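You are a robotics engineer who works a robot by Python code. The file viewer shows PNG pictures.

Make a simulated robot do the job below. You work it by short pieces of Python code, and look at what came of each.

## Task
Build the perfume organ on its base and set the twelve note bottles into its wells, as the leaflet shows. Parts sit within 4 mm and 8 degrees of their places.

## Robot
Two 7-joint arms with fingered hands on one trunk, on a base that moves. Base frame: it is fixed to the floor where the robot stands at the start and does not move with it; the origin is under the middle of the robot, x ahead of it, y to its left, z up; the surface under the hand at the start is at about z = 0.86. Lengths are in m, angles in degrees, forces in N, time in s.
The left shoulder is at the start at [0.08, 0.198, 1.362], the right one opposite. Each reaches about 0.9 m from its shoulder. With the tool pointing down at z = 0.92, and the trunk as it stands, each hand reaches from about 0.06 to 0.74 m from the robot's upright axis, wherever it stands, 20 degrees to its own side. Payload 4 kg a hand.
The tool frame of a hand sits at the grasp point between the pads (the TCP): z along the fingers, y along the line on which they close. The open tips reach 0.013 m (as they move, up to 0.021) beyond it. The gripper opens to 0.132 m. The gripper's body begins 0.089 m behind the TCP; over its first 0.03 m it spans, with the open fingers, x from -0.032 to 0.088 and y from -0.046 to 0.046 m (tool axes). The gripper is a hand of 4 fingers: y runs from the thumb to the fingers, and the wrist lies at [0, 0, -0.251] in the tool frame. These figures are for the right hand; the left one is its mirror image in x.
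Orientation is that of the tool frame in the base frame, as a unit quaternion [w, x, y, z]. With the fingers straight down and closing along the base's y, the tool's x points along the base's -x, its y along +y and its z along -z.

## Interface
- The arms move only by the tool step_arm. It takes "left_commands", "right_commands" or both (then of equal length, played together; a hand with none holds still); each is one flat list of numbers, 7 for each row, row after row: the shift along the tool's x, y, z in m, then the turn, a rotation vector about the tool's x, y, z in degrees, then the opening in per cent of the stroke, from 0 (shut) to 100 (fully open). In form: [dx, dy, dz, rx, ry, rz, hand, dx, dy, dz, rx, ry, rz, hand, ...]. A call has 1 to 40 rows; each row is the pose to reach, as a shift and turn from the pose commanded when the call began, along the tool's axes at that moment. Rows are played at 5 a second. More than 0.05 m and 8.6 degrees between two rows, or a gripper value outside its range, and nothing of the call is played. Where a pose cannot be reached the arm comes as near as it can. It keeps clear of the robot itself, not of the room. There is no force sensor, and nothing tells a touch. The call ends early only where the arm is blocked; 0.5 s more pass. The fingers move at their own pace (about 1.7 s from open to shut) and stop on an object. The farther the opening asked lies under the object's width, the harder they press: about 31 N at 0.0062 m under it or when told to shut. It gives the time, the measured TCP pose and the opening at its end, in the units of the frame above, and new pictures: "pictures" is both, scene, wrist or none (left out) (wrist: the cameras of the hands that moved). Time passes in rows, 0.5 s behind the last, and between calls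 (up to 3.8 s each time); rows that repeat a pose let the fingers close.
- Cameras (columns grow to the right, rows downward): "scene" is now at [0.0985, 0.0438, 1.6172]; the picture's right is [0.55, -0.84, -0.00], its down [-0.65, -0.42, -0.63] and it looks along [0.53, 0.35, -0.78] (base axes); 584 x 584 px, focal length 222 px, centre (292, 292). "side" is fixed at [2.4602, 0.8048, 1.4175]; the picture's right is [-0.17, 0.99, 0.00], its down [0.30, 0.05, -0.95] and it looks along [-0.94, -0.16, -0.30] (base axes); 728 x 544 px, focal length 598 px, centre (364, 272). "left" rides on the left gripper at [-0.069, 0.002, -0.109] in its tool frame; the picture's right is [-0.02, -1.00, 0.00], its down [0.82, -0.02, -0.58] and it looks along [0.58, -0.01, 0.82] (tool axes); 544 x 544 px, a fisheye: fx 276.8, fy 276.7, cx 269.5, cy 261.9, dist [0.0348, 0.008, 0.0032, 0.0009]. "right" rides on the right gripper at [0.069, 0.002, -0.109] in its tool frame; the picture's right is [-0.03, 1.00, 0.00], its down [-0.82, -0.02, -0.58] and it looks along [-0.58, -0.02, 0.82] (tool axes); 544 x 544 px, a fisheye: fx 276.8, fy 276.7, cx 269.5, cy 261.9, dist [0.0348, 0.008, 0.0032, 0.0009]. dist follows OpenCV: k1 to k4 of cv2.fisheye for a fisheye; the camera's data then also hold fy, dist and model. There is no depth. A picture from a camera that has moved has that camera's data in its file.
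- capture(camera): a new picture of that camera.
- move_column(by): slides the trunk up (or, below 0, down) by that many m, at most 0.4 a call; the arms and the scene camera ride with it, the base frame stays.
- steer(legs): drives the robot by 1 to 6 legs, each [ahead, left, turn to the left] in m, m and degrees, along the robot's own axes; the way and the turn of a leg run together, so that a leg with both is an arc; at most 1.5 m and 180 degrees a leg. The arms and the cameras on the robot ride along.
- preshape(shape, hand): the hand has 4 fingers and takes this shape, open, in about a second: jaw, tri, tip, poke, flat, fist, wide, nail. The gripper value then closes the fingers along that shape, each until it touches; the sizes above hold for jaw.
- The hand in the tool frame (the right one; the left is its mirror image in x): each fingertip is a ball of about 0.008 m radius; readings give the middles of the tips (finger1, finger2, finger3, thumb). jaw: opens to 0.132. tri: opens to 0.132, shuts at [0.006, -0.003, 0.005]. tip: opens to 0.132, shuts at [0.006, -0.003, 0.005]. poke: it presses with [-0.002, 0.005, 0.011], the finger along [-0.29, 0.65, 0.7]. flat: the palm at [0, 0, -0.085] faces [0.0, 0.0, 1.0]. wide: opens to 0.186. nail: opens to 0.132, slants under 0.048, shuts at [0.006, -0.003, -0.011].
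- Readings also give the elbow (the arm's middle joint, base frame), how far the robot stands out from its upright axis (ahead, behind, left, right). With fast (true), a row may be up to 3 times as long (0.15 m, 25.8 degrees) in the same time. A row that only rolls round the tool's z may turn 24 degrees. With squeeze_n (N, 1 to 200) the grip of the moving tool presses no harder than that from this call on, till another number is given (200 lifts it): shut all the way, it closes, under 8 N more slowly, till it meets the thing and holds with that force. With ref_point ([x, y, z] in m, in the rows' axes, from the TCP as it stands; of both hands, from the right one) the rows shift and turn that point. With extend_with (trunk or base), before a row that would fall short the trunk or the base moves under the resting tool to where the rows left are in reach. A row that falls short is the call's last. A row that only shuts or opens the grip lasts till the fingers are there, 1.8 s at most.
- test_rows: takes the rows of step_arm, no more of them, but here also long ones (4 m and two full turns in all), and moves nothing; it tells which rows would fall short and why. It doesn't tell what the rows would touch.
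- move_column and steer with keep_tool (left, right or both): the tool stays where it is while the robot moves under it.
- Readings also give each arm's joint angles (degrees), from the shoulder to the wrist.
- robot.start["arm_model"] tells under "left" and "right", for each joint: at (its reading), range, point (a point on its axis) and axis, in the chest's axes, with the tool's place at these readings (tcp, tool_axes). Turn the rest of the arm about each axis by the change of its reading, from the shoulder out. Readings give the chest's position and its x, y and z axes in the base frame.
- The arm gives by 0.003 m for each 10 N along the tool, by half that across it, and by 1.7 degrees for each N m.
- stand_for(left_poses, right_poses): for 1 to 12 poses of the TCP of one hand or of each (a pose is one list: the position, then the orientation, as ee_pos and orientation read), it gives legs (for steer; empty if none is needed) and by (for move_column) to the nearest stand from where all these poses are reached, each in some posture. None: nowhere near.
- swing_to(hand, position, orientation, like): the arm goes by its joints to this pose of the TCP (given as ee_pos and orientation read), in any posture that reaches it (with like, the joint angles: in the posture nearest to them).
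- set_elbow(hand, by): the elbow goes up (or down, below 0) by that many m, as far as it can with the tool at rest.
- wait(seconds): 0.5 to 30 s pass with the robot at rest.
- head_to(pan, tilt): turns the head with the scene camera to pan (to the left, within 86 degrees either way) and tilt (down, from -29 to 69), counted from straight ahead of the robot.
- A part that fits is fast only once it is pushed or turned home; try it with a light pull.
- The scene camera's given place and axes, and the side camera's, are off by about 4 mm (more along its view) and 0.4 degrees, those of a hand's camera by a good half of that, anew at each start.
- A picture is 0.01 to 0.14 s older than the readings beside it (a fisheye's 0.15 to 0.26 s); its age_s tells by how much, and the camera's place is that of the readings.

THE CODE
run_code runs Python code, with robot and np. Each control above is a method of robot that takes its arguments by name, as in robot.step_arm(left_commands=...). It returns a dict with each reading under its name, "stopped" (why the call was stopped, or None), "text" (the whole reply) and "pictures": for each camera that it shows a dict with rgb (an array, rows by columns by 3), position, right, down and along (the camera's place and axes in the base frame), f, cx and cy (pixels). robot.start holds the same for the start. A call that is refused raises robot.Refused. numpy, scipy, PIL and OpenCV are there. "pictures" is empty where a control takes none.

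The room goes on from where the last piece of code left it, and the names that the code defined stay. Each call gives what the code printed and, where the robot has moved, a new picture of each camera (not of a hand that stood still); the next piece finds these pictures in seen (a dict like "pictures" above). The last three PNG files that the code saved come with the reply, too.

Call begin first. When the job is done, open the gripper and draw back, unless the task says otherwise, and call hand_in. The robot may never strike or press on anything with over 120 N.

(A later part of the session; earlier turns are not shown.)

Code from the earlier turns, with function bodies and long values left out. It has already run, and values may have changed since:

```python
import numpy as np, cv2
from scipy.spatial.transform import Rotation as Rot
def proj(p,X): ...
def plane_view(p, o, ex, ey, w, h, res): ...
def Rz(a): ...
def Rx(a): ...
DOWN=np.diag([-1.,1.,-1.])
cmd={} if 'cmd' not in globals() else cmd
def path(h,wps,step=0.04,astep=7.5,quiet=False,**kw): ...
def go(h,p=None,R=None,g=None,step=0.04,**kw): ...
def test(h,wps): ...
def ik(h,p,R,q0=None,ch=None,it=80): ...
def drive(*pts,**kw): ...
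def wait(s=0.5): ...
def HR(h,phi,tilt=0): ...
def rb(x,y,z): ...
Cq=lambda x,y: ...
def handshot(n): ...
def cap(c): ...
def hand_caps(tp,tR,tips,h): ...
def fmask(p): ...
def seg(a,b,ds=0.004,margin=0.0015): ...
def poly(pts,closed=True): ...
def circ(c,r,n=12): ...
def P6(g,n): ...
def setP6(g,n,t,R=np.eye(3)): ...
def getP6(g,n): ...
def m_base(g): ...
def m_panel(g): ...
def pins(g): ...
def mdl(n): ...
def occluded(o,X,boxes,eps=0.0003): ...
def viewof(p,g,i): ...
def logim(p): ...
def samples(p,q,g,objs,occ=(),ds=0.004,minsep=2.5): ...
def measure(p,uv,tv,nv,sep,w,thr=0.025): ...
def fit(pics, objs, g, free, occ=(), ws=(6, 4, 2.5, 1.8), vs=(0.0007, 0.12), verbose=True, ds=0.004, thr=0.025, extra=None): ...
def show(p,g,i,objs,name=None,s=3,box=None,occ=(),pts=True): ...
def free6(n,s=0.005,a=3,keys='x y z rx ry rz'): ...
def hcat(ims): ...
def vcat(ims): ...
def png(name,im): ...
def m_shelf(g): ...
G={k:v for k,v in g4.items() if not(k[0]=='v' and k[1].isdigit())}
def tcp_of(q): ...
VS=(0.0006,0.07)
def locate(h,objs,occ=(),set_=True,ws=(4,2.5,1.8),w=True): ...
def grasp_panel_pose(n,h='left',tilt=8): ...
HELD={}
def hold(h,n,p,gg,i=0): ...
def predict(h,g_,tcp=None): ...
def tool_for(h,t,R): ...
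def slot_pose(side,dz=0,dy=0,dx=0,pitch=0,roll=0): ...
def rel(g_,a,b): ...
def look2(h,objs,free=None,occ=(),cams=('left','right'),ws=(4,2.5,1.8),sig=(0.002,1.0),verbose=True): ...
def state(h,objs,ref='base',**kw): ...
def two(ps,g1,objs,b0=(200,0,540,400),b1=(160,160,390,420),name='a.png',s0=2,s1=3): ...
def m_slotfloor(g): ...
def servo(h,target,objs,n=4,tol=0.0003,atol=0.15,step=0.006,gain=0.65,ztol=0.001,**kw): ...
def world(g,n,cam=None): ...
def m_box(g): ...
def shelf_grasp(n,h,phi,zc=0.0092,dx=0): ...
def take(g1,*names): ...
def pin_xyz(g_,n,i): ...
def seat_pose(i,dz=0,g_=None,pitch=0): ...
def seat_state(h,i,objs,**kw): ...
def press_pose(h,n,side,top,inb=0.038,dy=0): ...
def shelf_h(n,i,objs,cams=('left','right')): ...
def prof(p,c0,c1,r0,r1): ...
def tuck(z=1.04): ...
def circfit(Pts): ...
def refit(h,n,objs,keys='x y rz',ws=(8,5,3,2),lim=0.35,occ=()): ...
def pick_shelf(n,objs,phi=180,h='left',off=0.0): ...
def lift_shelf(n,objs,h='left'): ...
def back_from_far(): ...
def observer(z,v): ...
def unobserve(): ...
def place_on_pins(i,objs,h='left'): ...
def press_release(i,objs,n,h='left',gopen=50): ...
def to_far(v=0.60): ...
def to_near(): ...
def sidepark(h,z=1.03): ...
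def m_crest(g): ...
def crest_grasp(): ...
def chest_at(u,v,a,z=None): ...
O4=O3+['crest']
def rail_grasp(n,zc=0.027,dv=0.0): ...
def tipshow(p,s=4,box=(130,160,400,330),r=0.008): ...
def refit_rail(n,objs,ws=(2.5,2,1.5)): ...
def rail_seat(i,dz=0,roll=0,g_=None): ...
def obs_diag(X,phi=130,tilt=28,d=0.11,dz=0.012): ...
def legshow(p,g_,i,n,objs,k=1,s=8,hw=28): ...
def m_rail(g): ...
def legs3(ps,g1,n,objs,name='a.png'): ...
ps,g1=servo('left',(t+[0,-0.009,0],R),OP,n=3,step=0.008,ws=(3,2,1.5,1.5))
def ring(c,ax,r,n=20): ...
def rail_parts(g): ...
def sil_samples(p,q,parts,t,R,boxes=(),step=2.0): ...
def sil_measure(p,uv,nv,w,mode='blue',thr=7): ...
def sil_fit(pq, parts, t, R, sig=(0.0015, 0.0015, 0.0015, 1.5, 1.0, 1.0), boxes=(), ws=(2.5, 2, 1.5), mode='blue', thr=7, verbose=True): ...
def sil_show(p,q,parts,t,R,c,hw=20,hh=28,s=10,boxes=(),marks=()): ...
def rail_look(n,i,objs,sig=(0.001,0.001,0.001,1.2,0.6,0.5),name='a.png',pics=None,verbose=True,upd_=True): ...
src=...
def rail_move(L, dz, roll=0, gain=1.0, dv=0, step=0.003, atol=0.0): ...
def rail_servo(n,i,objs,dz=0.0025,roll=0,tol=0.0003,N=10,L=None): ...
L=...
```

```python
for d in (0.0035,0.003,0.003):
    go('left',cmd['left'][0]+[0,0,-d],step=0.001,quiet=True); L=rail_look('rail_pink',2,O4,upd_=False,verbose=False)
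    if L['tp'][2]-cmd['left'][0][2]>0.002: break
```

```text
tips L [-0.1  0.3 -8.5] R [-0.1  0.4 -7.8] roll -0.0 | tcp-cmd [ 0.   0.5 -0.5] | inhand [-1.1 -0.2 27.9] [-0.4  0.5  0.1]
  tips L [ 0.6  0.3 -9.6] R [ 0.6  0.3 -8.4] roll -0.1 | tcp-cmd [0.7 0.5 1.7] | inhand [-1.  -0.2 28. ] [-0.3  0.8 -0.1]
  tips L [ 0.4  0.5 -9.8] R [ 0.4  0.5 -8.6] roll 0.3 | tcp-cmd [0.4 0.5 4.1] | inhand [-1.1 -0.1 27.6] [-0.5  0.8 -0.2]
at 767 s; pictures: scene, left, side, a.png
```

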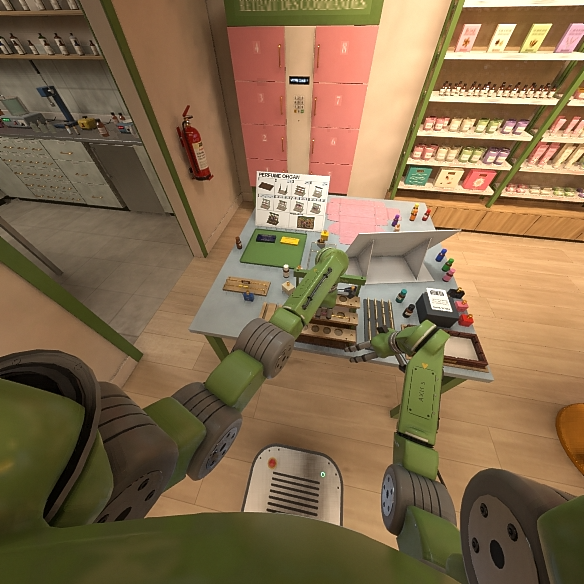

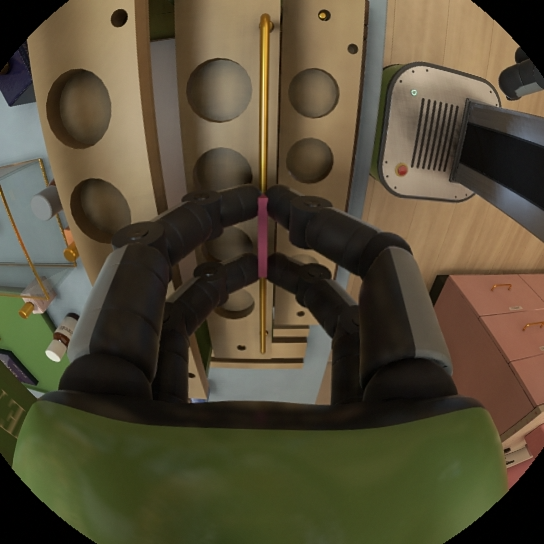

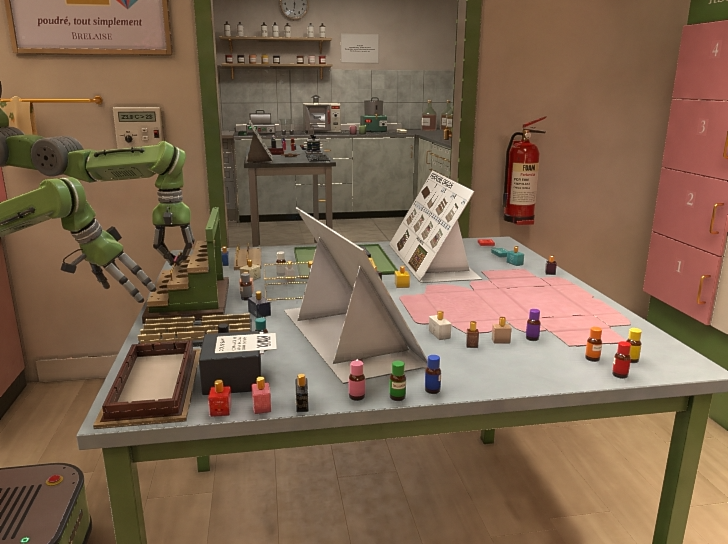

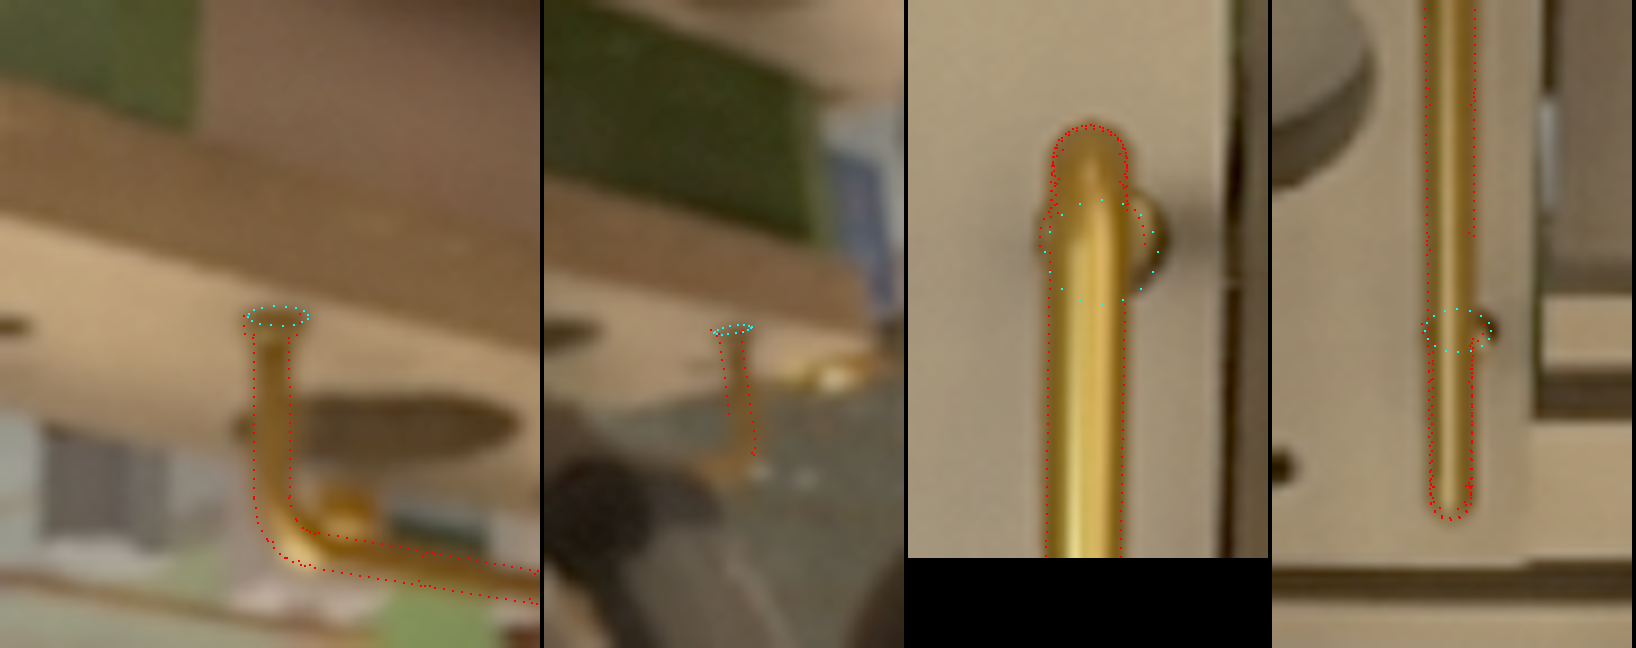

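```python
def rail_state(n,i,objs,t,R,name='a.png'):
    wait(); pics=[cap('left'),cap('right')]; g1=fit(pics,objs,G,free6('shelf_%d'%i,0.0004,0.1,'x y z rz'),vs=VS,ws=(3,2,1.5),verbose=False)
    qs=[viewof(p,g1,k) for k,p in enumerate(pics)]; boxes=[b for o in objs if not o.startswith('rail') for b in world(g1,o)[1]]; parts=rail_parts(G)
    t,R=sil_fit(list(zip(pics,qs)),parts,t,R,(0.001,0.001,0.001,2,0.5,0.4),boxes,ws=(3,2.5,2,1.5)); setP6(G,n,t,R); setP6(g1,n,t,R); r=rel(g1,n,'shelf_%d'%i)
    print(n,'rel. seat mm',((r[0]-[0,G['sRy'],G['st']])*1000).round(1),'deg',r[1].round(1))
    f=lambda k,j,hw:sil_show(pics[k],qs[k],parts,t,R,proj(qs[k],t+R@[j*0.096,0,0])[0],hw,36,9,boxes)
    png(name,hcat([f(1,1,30),f(1,-1,20),f(0,1,25),f(0,-1,25)]))
go('left',cmd['left'][0]+[0,0,0.0035],step=0.002,quiet=True)
go('left',g=9,quiet=True)
p0,R0=cmd['left']; path('left',[(p0+[0,0,0.022],None,None,0.005),(p0+[0,-0.035,0.04],None,None,0.015)],quiet=True)
rail_state('rail_pink',2,O4,L['t'],L['R'])
```

```text
sil n [196, 156] med [0.12, 0.31] d [-0.06 -0.6   0.13 -1.22  0.06 -0.14  0.55  0.02] sd [0.12 0.26 0.14 0.77 0.12 0.05]
rail_pink rel. seat mm [ 0.2 -0.1  0.9] deg [-1.  -0.3 -0.1]
at 772 s; pictures: scene, left, side, a.png
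```

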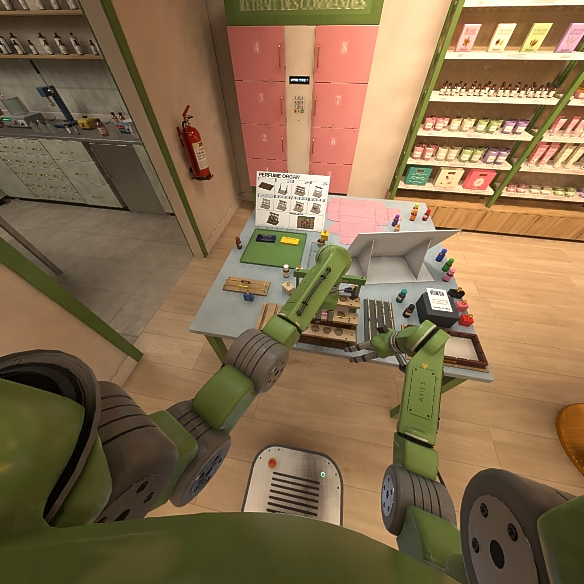

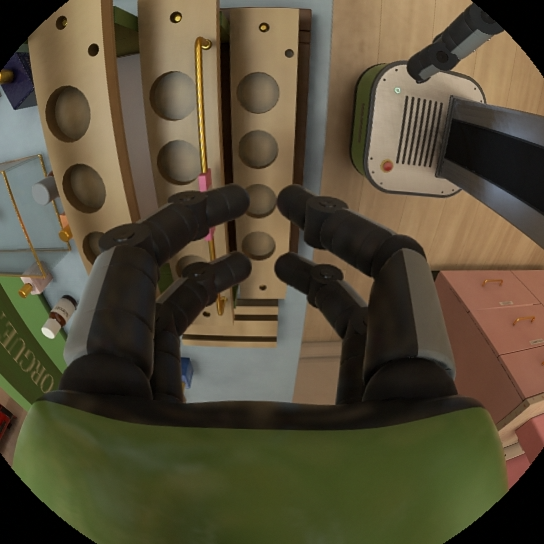

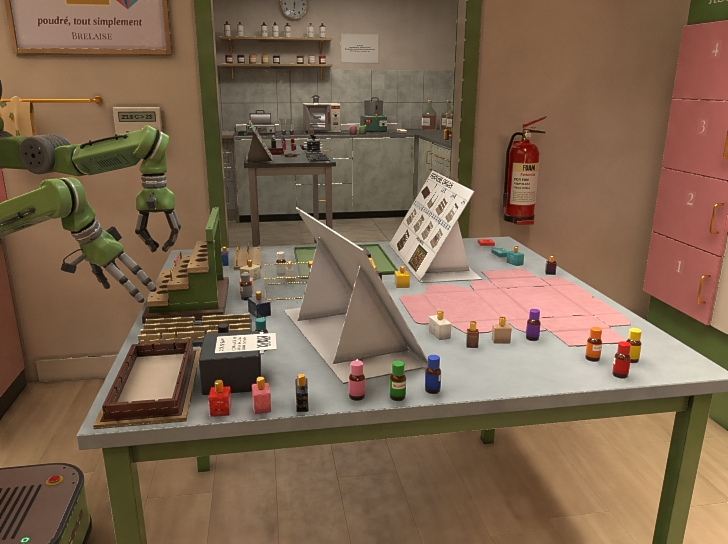

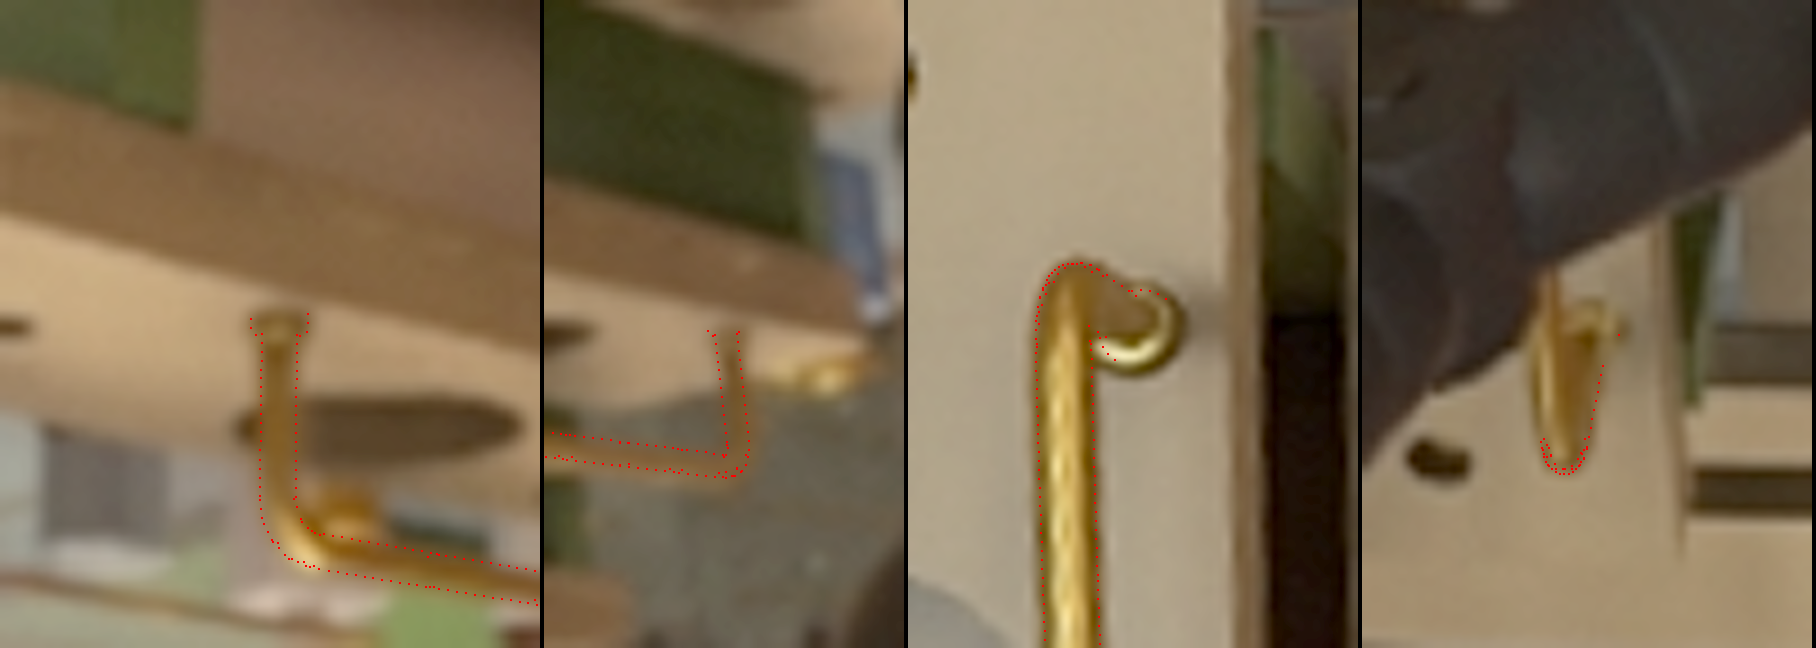

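```python
def to_rails():
    p0,R0=cmd['right']; path('right',[(p0+[0.06,-0.01,0.03],None),([1.36,-0.42,1.03],HR('right',100,8)),(rb(0.42,-0.42,1.03),HR('right',75,0)),(rb(0.24,-0.56,1.03),HR('right',35,0))],step=0.035,quiet=True)
    p0,R0=cmd['left']; path('left',[([p0[0]-0.05,-0.37,max(1.03,p0[2])],HR('left',180)),(rb(0.50,0.2,1.03),HR('left',180))],step=0.03,quiet=True)
    drive((0.80,-0.87,90),(0.80,-0.68,90))
def rail_grasp(n,zc=0.0225,dv=0.0,du=0.0):
    t,R=P6(G,n); return t+R@np.array([du,dv,zc+0.005]),Rz(G[n+'.rz'])@HR('left',180,0)
def refit_rail(n,objs):
    wait(); p=cap('left'); g1=fit([p],objs,G,{},vs=VS,ws=(3,2,1.5),verbose=False); q=viewof(p,g1,0); tp,tR=tcp_of(q)
    t0,R0=P6(G,n); t,R=sil_fit([(p,q)],rail_parts(G),t0,R0,(0.0007,0.0007,0.0003,1.0,0.1,0.2),world(G,'holder')[1],verbose=False); setP6(G,n,t,R)
    print(' refit',n,((t-t0)*1000).round(1),'rx',round(G[n+'.rx'],1),'med',round(float(np.median(np.abs(sil_fit.r[0]))),2),'tcp-cmd',((tp-cmd['left'][0])*1000).round(1),'tcp in rail',(R.T@(tp-t)*1000).round(1))
    cmd['left']=(tp,tR); return p,g1
print(getP6(G,'rail_brown'),getP6(G,'rail_yellow'))
HELD.pop('left'); to_rails()
n='rail_brown'; pg,Rg=rail_grasp(n); go('left',pg+[0,0,0.06],Rg,g=8.5,step=0.03,quiet=True)
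for dz in (0.018,0.008,0.0):
    p,g1=refit_rail(n,['holder']); pg,Rg=rail_grasp(n,0.0225,0.0010); go('left',pg+[0,0,dz],Rg,step=0.003 if dz<0.005 else 0.008,quiet=True)
p,g1=refit_rail(n,['holder'])
png('a.png',sil_show(p,viewof(p,g1,0),rail_parts(G),*P6(G,n),(290,185),130,185,3))
```

```text
[ 0.6721 -0.1227  0.874   0.4785  0.     -0.8131] [ 0.6719 -0.1549  0.874   0.1186  0.     -0.8159]
robot [ 0.796 -0.873 90.1  ] out [0.561, 0.275, 0.275, 0.629]
robot [ 0.802 -0.675 90.4  ] out [0.564, 0.275, 0.275, 0.631]
 refit rail_brown [-0.2  0.  -0.2] rx 0.2 med 0.14 tcp-cmd [-0.4  1.8 -1.6] tcp in rail [-0.2  1.9 86.1]
 refit rail_brown [-0.2  0.5 -0.2] rx 0.6 med 0.11 tcp-cmd [ 0.1 -0.3  1.6] tcp in rail [ 0.3  0.6 47.3]
 refit rail_brown [ 0.1  0.1 -0.4] rx 1.1 med 0.16 tcp-cmd [ 0.7 -1.   0.3] tcp in rail [ 0.6  0.3 36.1]
 refit rail_brown [-0.  -0.2 -0.2] rx 1.1 med 0.11 tcp-cmd [-1.1 -0.4  0.1] tcp in rail [-1.1  0.8 27.8]
at 790 s; pictures: scene, right, left, side, a.png
```

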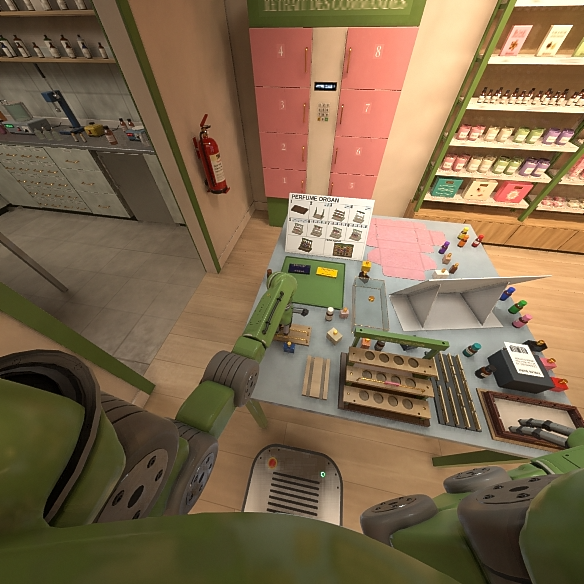

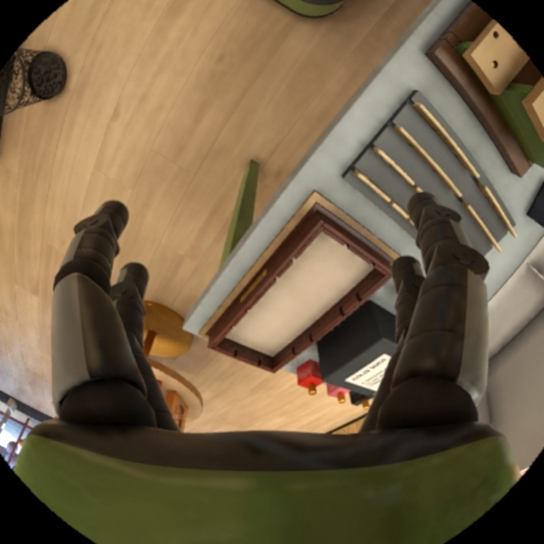

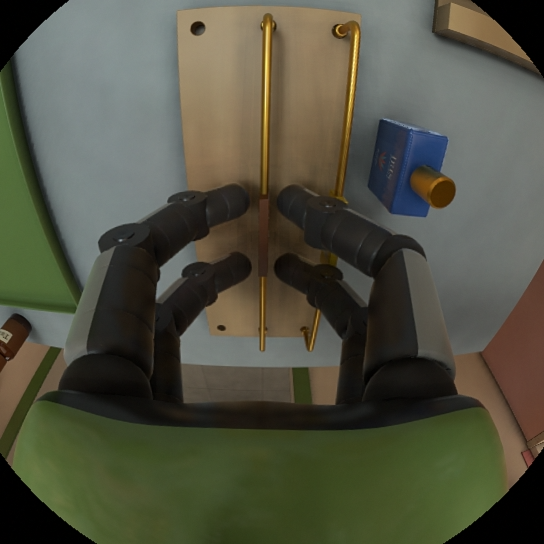

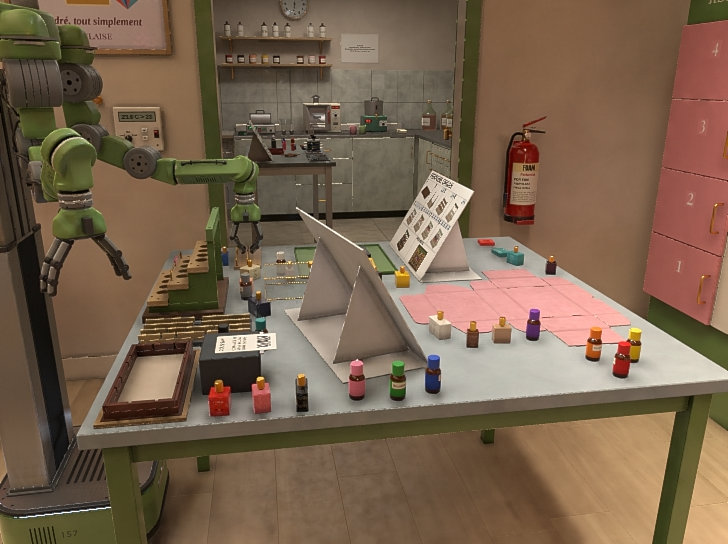

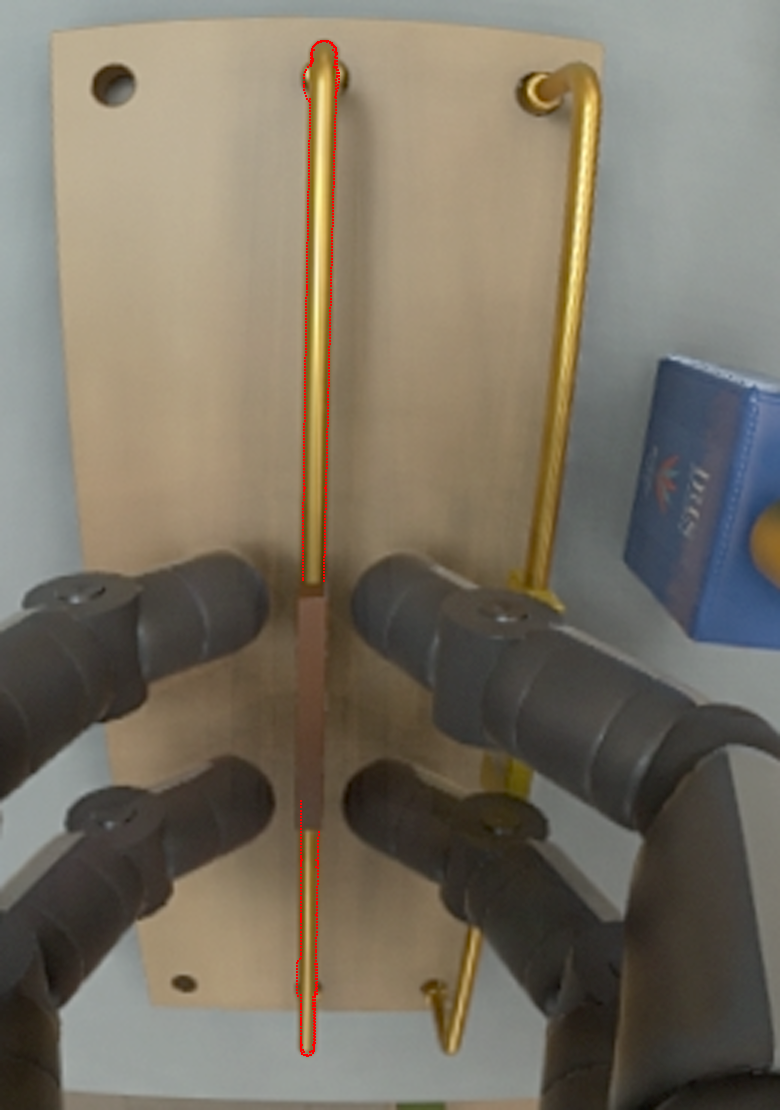

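```python
def lift_rail(n):
    go('left',g=0,squeeze_n=15)
    HELD['left']=(n,np.array([-0.0005,0,0.0275]),DOWN.copy())
    p0=cmd['left'][0]; path('left',[(p0+[0,0,0.016],None,None,0.003),(p0+[0,0,0.08],None,None,0.015)],quiet=True)
def rails_to_organ():
    path('left',[(rb(0.48,0.2,1.03),HR('left',180),None,0.03)],quiet=True)
    drive((0.80,-0.87,90),(1.02,-0.88,90))
go('left',cmd['left'][0]+[0.0008,-0.0003,-0.0003],step=0.001,quiet=True)
lift_rail('rail_brown'); rails_to_organ()
path('left',[([0.96,-0.39,1.01],HR('left',180)),([1.039,-0.39,0.985],HR('left',180))],step=0.03)
Ro=HR('right',178,25); po=np.array([1.19,-0.39,0.985])
r=test('right',[(rb(0.42,-0.42,1.03),HR('right',75,0)),([1.30,-0.41,1.0],HR('right',125,15)),(po,Ro)])
```

```text
left at [ 0.6702 -0.1247  0.8992] err mm [-1.3 -2.3 -1.3] deg [ 0.1 -0.1  0. ] w 0.002 q [-8.7, 3.4, 51.4, 36.8, 36.5, -111.9, 44.2]
robot [ 0.797 -0.858 90.   ] out [0.531, 0.275, 0.275, 0.631]
robot [ 1.023 -0.882 89.8  ] out [0.533, 0.275, 0.275, 0.632]
left at [ 1.0368 -0.3886  0.9872] err mm [-2.2  1.4  2.2] deg [ 0.2 -0.4 -0.1] w 0.0025 q [-26.9, -5.3, 74.0, 32.8, 44.9, -126.3, 71.6]
every row is in reach
right fingertips at the last pose, as now bent (base frame): [[1.285, -0.025, 0.973], [1.254, -0.034, 0.988], [1.209, 0.105, 0.989], [1.24, 0.116, 0.974]]
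at 802 s; pictures: scene, right, left, side
```

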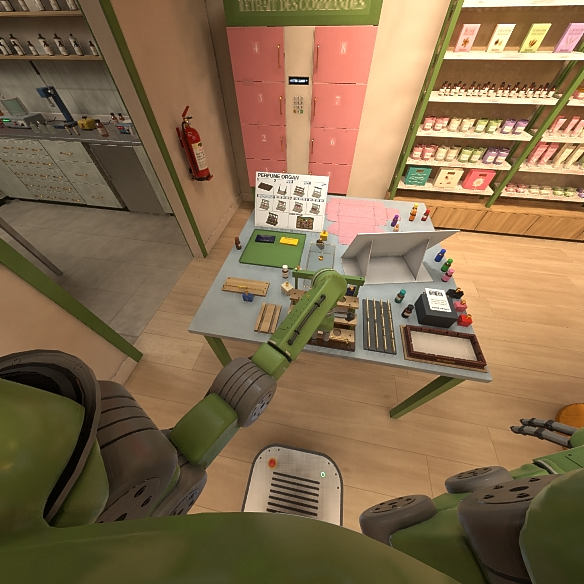

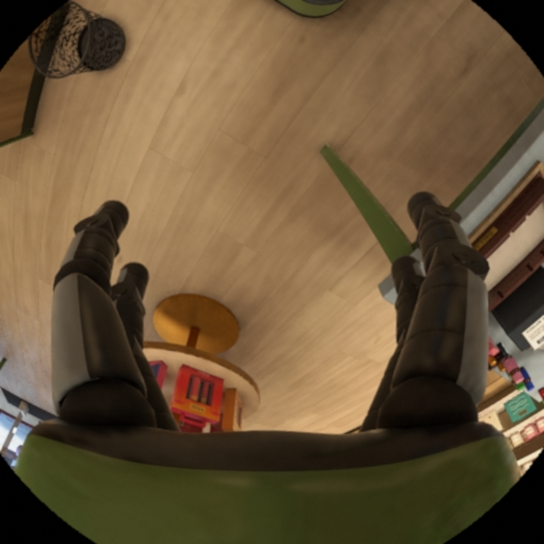

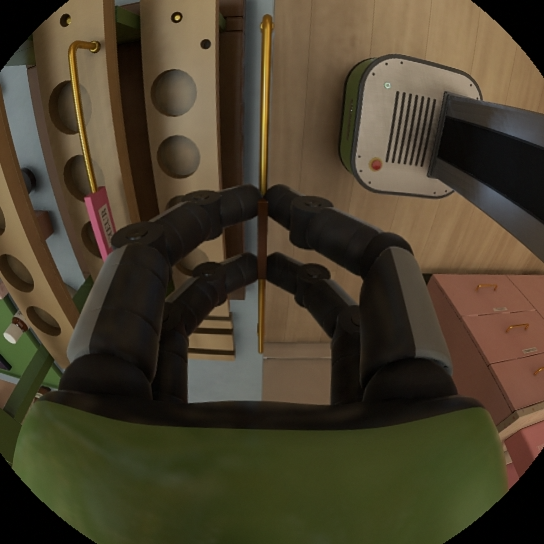

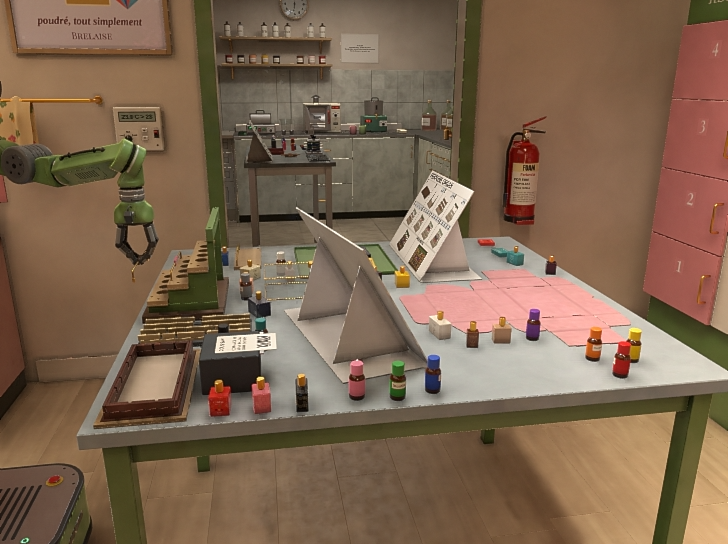

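```python
path('right',[(rb(0.42,-0.42,1.03),HR('right',75,0)),([1.30,-0.41,1.0],HR('right',125,15)),(po+[0.005,0,0],Ro)],step=0.035)
wait(); pr=cap('right'); pl=cap('left')
g1=fit([pl,pr],O4,G,{},vs=VS,ws=(4,3,2,1.5)); ql,qr=viewof(pl,g1,0),viewof(pr,g1,1); tp,tR=tcp_of(ql)
def handprofile(q,tp,tR,x=-0.018,res=0.00015):
    o=tp+tR@[x,-0.07,-0.085]; im=plane_view(q,o,tR[:,1],tR[:,2],0.14,0.125,res); im=(255*(im/255.)**0.6).astype(np.uint8)
    for y in range(-60,61,10): c=int((y/1000+0.07)/res); cv2.line(im,(c,0),(c,im.shape[0]),(0,255,255) if y else (255,0,0),1); cv2.putText(im,str(y),(c+2,12),0,0.45,(255,255,0),1)
    for z in range(-80,41,10): c=int((z/1000+0.085)/res); cv2.line(im,(0,c),(im.shape[1],c),(0,255,255) if z else (255,0,0),1); cv2.putText(im,str(z),(2,c-2),0,0.45,(255,255,0),1)
    return im
png('a.png',handprofile(qr,tp,tR))
```

```text
right at [ 1.1928 -0.39    0.9863] err mm [-2.2  0.   1.3] deg [-0.1 -0.2 -0.2] w 0.1316 q [10.6, -15.4, 67.3, 52.4, 154.7, 135.8, -52.5]
n [562, 732] med|r| [0.25, 0.35]
at 808 s; pictures: scene, right, side, a.png
```

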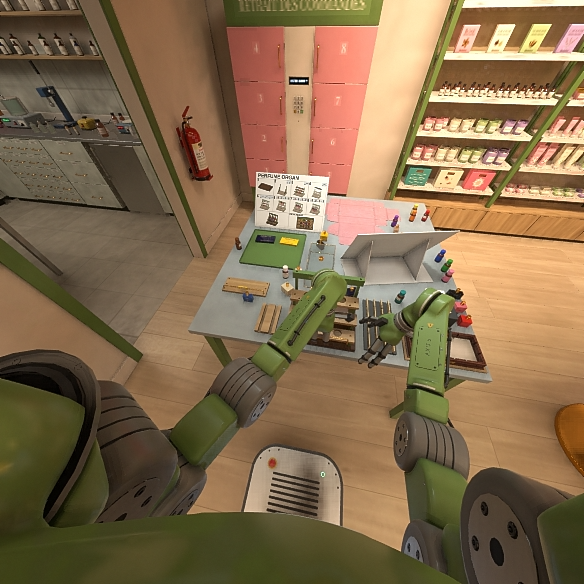

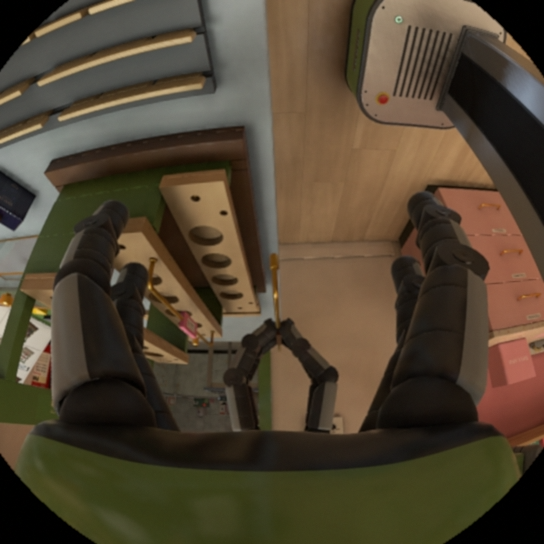

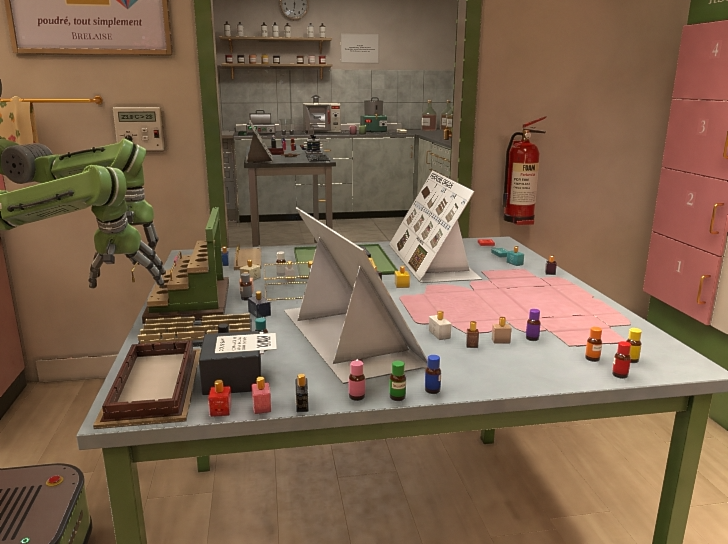

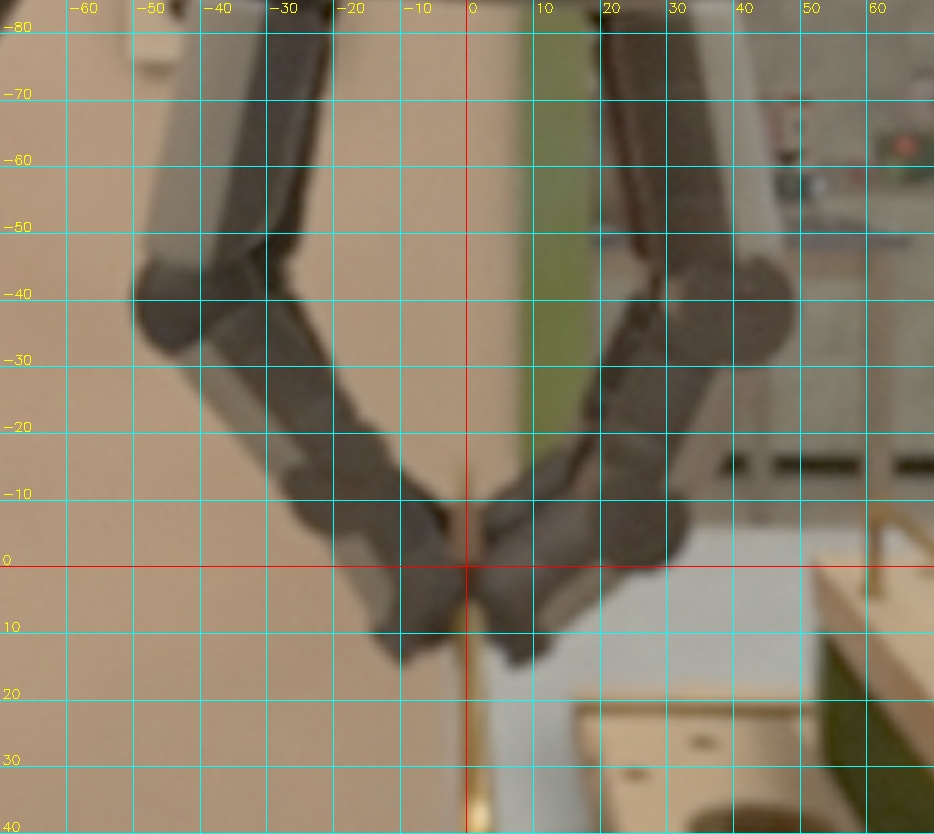

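```python
po,Ro=obs_diag(rail_seat(1)[0]+[0.096,0,0],phi=138,tilt=26,d=0.105,dz=0.022); print(po,ik('right',po,Ro))
path('right',[([1.235,-0.41,0.98],HR('right',160,25)),(po,Ro)],step=0.02)
t,R=rail_seat(1,0.020,roll=3); go('left',*tool_for('left',t+[0,-0.009,0],R),step=0.012)
for k in range(2): L=rail_look('rail_brown',1,O4,pics=None if k==0 else L['pics'])
```

```text
[ 1.2058 -0.4273  0.9341] (array([ 12.1542, -15.4297,  21.8001, 104.3751, 162.    , 119.1533,  -5.2698]), np.float64(6.565430352058318e-05))
right at [ 1.2035 -0.4259  0.9361] err mm [-2.3  1.3  2. ] deg [-0.2 -0.1  0. ] w 0.1316 q [11.9, -30.3, 50.0, 86.8, 164.9, 113.4, -3.6]
left at [ 1.0349 -0.3593  0.9619] err mm [-2.8  1.6  2.4] deg [ 0.2 -0.5 -0.2] w 0.0025 q [-25.9, -0.3, 66.4, 33.5, 39.4, -119.0, 65.0]
 sil n [307, 110] med [0.18, 0.31] d [-0.23  0.38  0.33  0.41 -0.12 -0.83  0.29  0.12] sd [0.11 0.1  0.18 0.3  0.13 0.03]
  tips L [-2.3 -3.8 11.5] R [-2.4 -7.5 13.6] roll 3.6 | tcp-cmd [-2.4  2.7  2.1] | inhand [-0.3  0.4 27.2] [-0.4 -0.2  0.8]
 sil n [322, 110] med [0.18, 0.34] d [-0.06 -0.01  0.16  0.01  0.13  0.    0.29  0.12] sd [0.11 0.1  0.17 0.29 0.13 0.03]
  tips L [-2.4 -3.8 11.9] R [-2.4 -7.5 13.6] roll 3.6 | tcp-cmd [-2.4  2.7  2.1] | inhand [-0.2  0.4 27. ] [-0.4 -0.   0.8]
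at 812 s; pictures: scene, right, left, side, a.png
```

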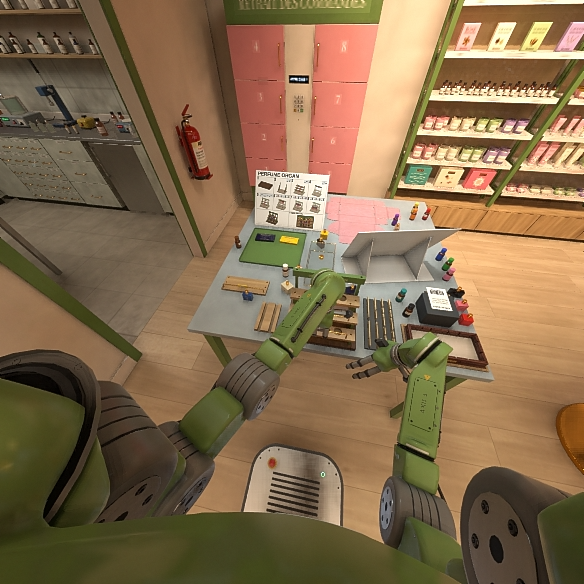

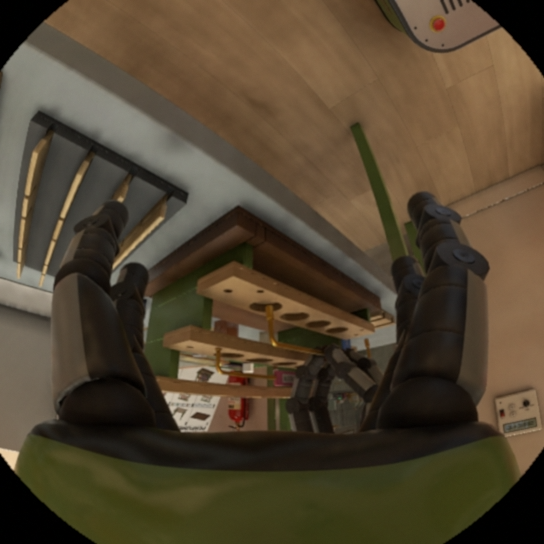

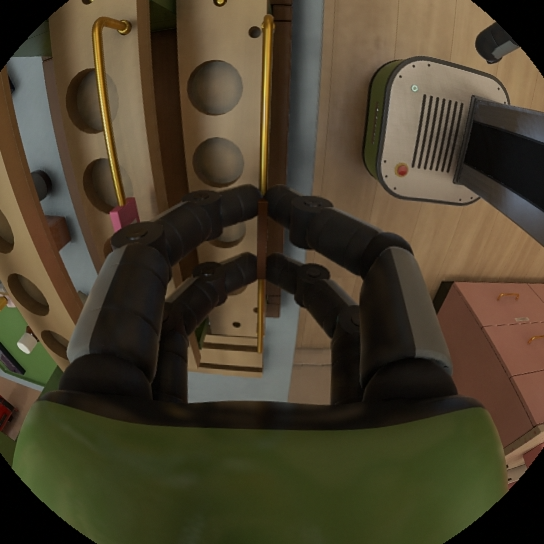

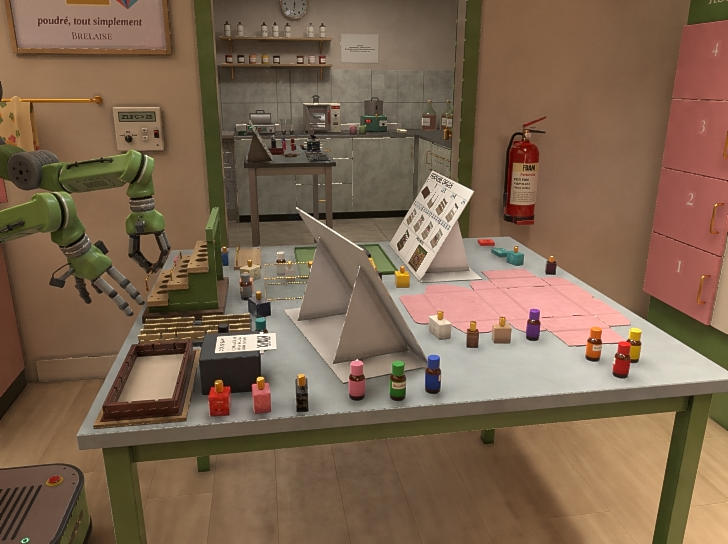

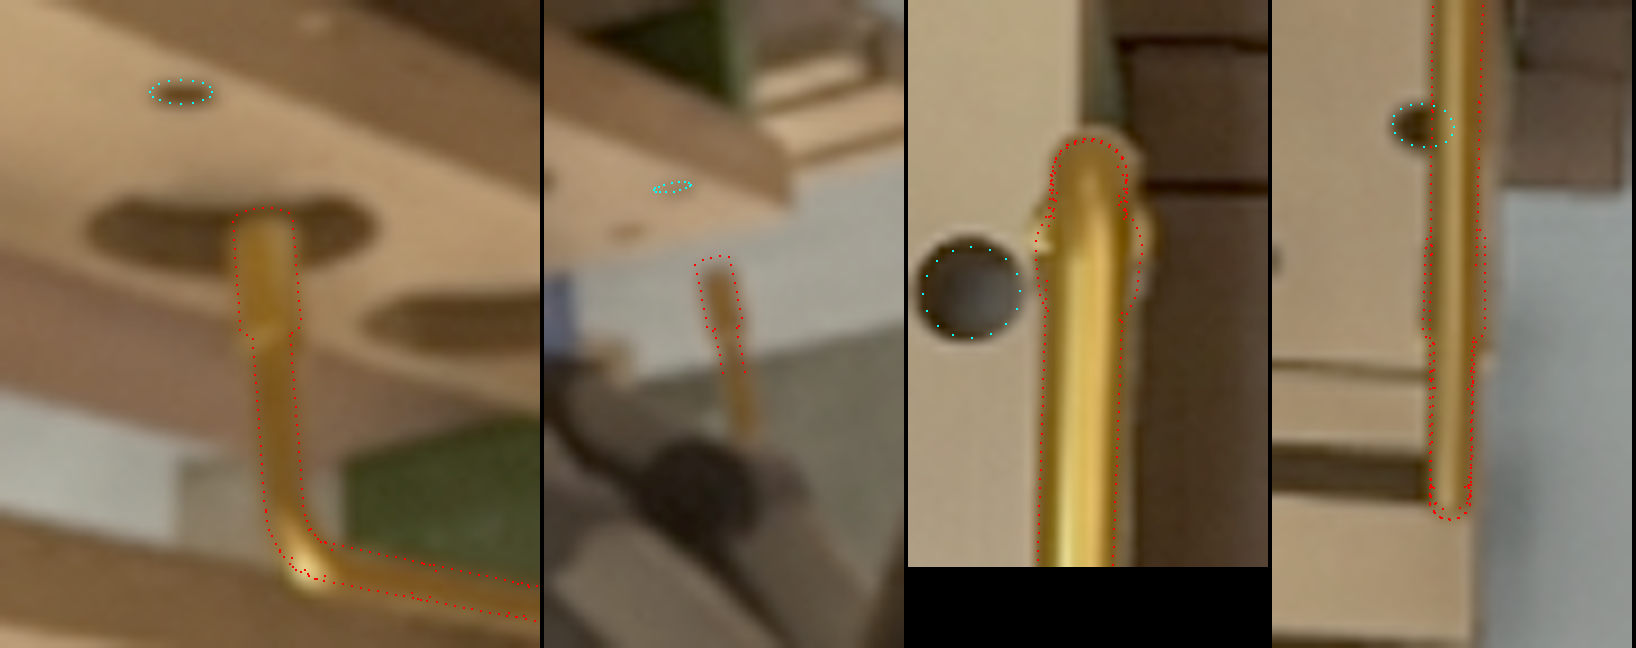

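```python
rail_move(L,0.003,roll=3)
L=rail_servo('rail_brown',1,O4,roll=3)
if np.abs(np.array(L['e'])[:,:2]).max()<0.0004:
    cmd['left']=(L['tp'],L['tR']); go('left',cmd['left'][0]+[0,0,-np.mean(np.array(L['e'])[:,2])-0.0035],step=0.001,quiet=True)
    L=rail_look('rail_brown',1,O4,upd_=False)
```

```text
tips L [ 2.4 -0.4  1.6] R [ 2.4 -1.   2.4] roll 3.0 | tcp-cmd [ 2.3 -0.7 -1. ] | inhand [-0.4  0.2 27. ] [-0.2 -0.3  0.9]
  tips L [ 0.2 -1.   1.7] R [ 0.2 -0.6  2.7] roll 2.6 | tcp-cmd [ 0.1 -0.2 -0.3] | inhand [-0.4  0.3 26.9] [-0.2 -0.4  0.9]
  tips L [-0.1 -0.7  2.1] R [-0.1 -0.3  2.8] roll 3.0 | tcp-cmd [-0.1 -0.3  0.1] | inhand [-0.3  0.2 26.8] [-0.2 -0.5  0.9]
  tips L [-0.3  0.3  2.1] R [-0.3  0.9  3. ] roll 3.0 | tcp-cmd [-0.4  0.8  0.1] | inhand [-0.4  0.2 26.8] [-0.2 -0.5  0.9]
  tips L [ 0.4 -0.8  2.3] R [ 0.4 -0.3  3.1] roll 2.8 | tcp-cmd [ 0.5 -0.7  0.3] | inhand [-0.4  0.2 26.9] [-0.  -0.4  0.9]
  tips L [ 0.4 -0.9  2.4] R [ 0.5 -0.4  3. ] roll 2.7 | tcp-cmd [ 0.2 -0.3  0.2] | inhand [-0.4  0.2 27. ] [ 0.1 -0.4  0.9]
  tips L [-0.7  0.8  3.1] R [-0.7 -0.3  1.5] roll 3.4 | tcp-cmd [-0.7  0.2 -0.4] | inhand [-0.4  0.3 26.9] [-0.3 -0.4  0.9]
  tips L [-0.3  0.4  2.9] R [-0.3  0.8  2.8] roll 2.9 | tcp-cmd [-0.1  0.6  0.3] | inhand [-0.4  0.2 26.8] [-0.1 -0.4  0.8]
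  tips L [-0.3 -0.9  3. ] R [-0.3 -0.7  3.1] roll 2.5 | tcp-cmd [-0.  -0.8  0.5] | inhand [-0.4  0.1 26.9] [ 0.3 -0.3  0.8]
  tips L [ 0.8 -0.4  1.6] R [ 0.8 -0.1  3. ] roll 3.1 | tcp-cmd [ 0.5  0.  -0.4] | inhand [-0.4  0.1 27. ] [ 0.2 -0.4  0.8]
at 823 s; pictures: scene, left, side, a.png
```

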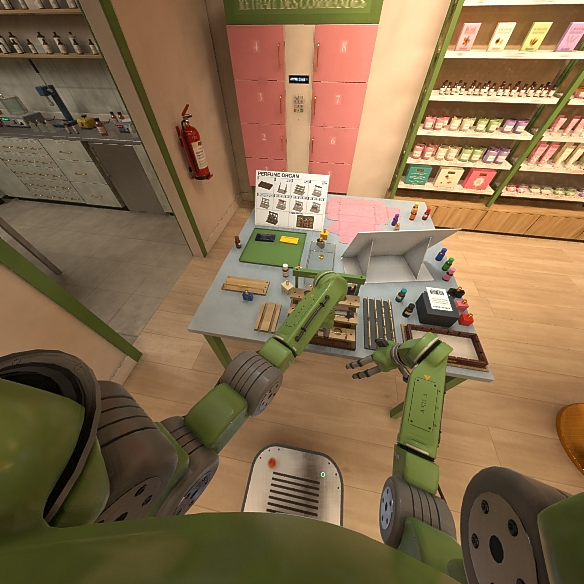

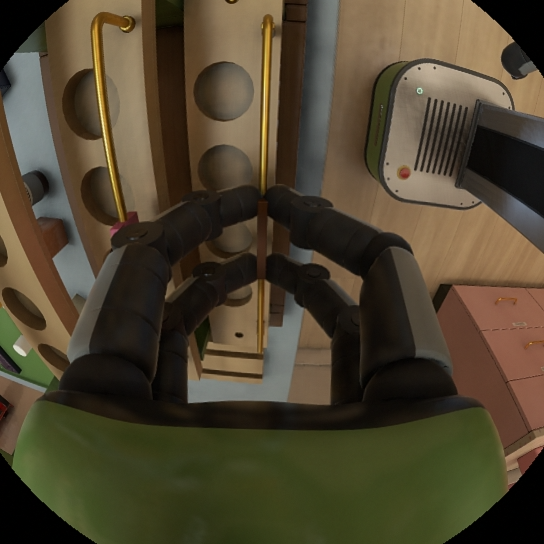

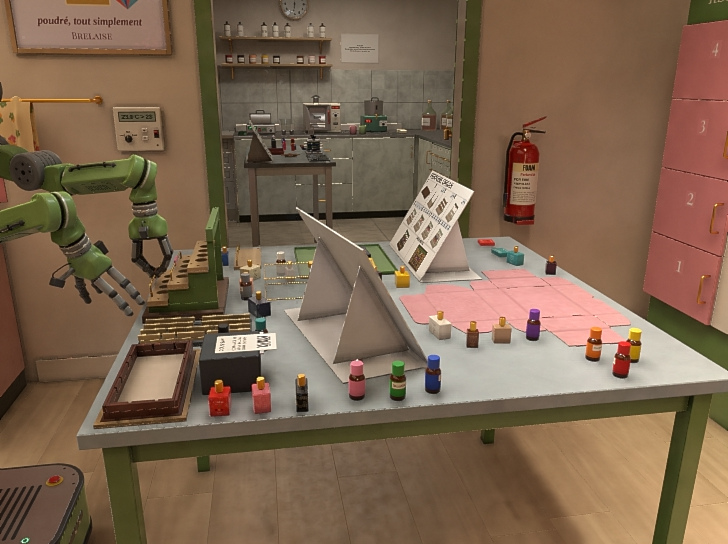

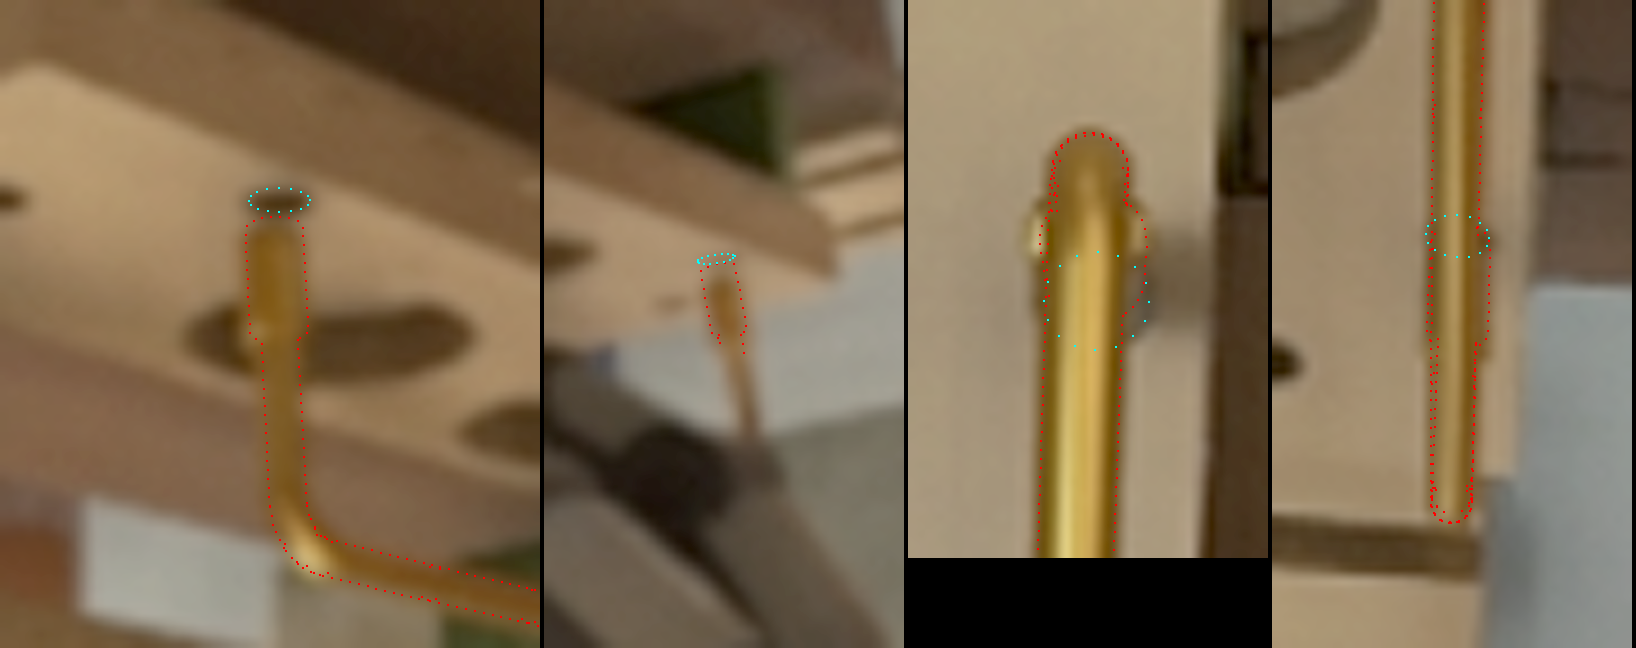

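```python
p0,R0=cmd['left']; print((L['tp']-p0)*1000)
path('left',[(p0+[-0.0003,0.0001,-0.001],None),(p0+[-0.0003,0.0001,-0.0055],None)],step=0.001,quiet=True)
L=rail_look('rail_brown',1,O4,upd_=False)
```

```text
[ 0.3363 -0.1851 -0.1252]
 sil n [319, 99] med [0.12, 0.36] d [ 0.03 -0.08  0.47 -0.24 -0.45 -0.04  0.51  0.29] sd [0.09 0.12 0.16 0.34 0.13 0.03]
  tips L [-0.4 -0.4 -2.8] R [-0.4 -0.1 -1.8] roll 2.7 | tcp-cmd [-0.1 -0.1  0.5] | inhand [-0.5  0.1 26.5] [ 0.4 -0.8  0.8]
at 825 s; pictures: scene, left, side, a.png
```

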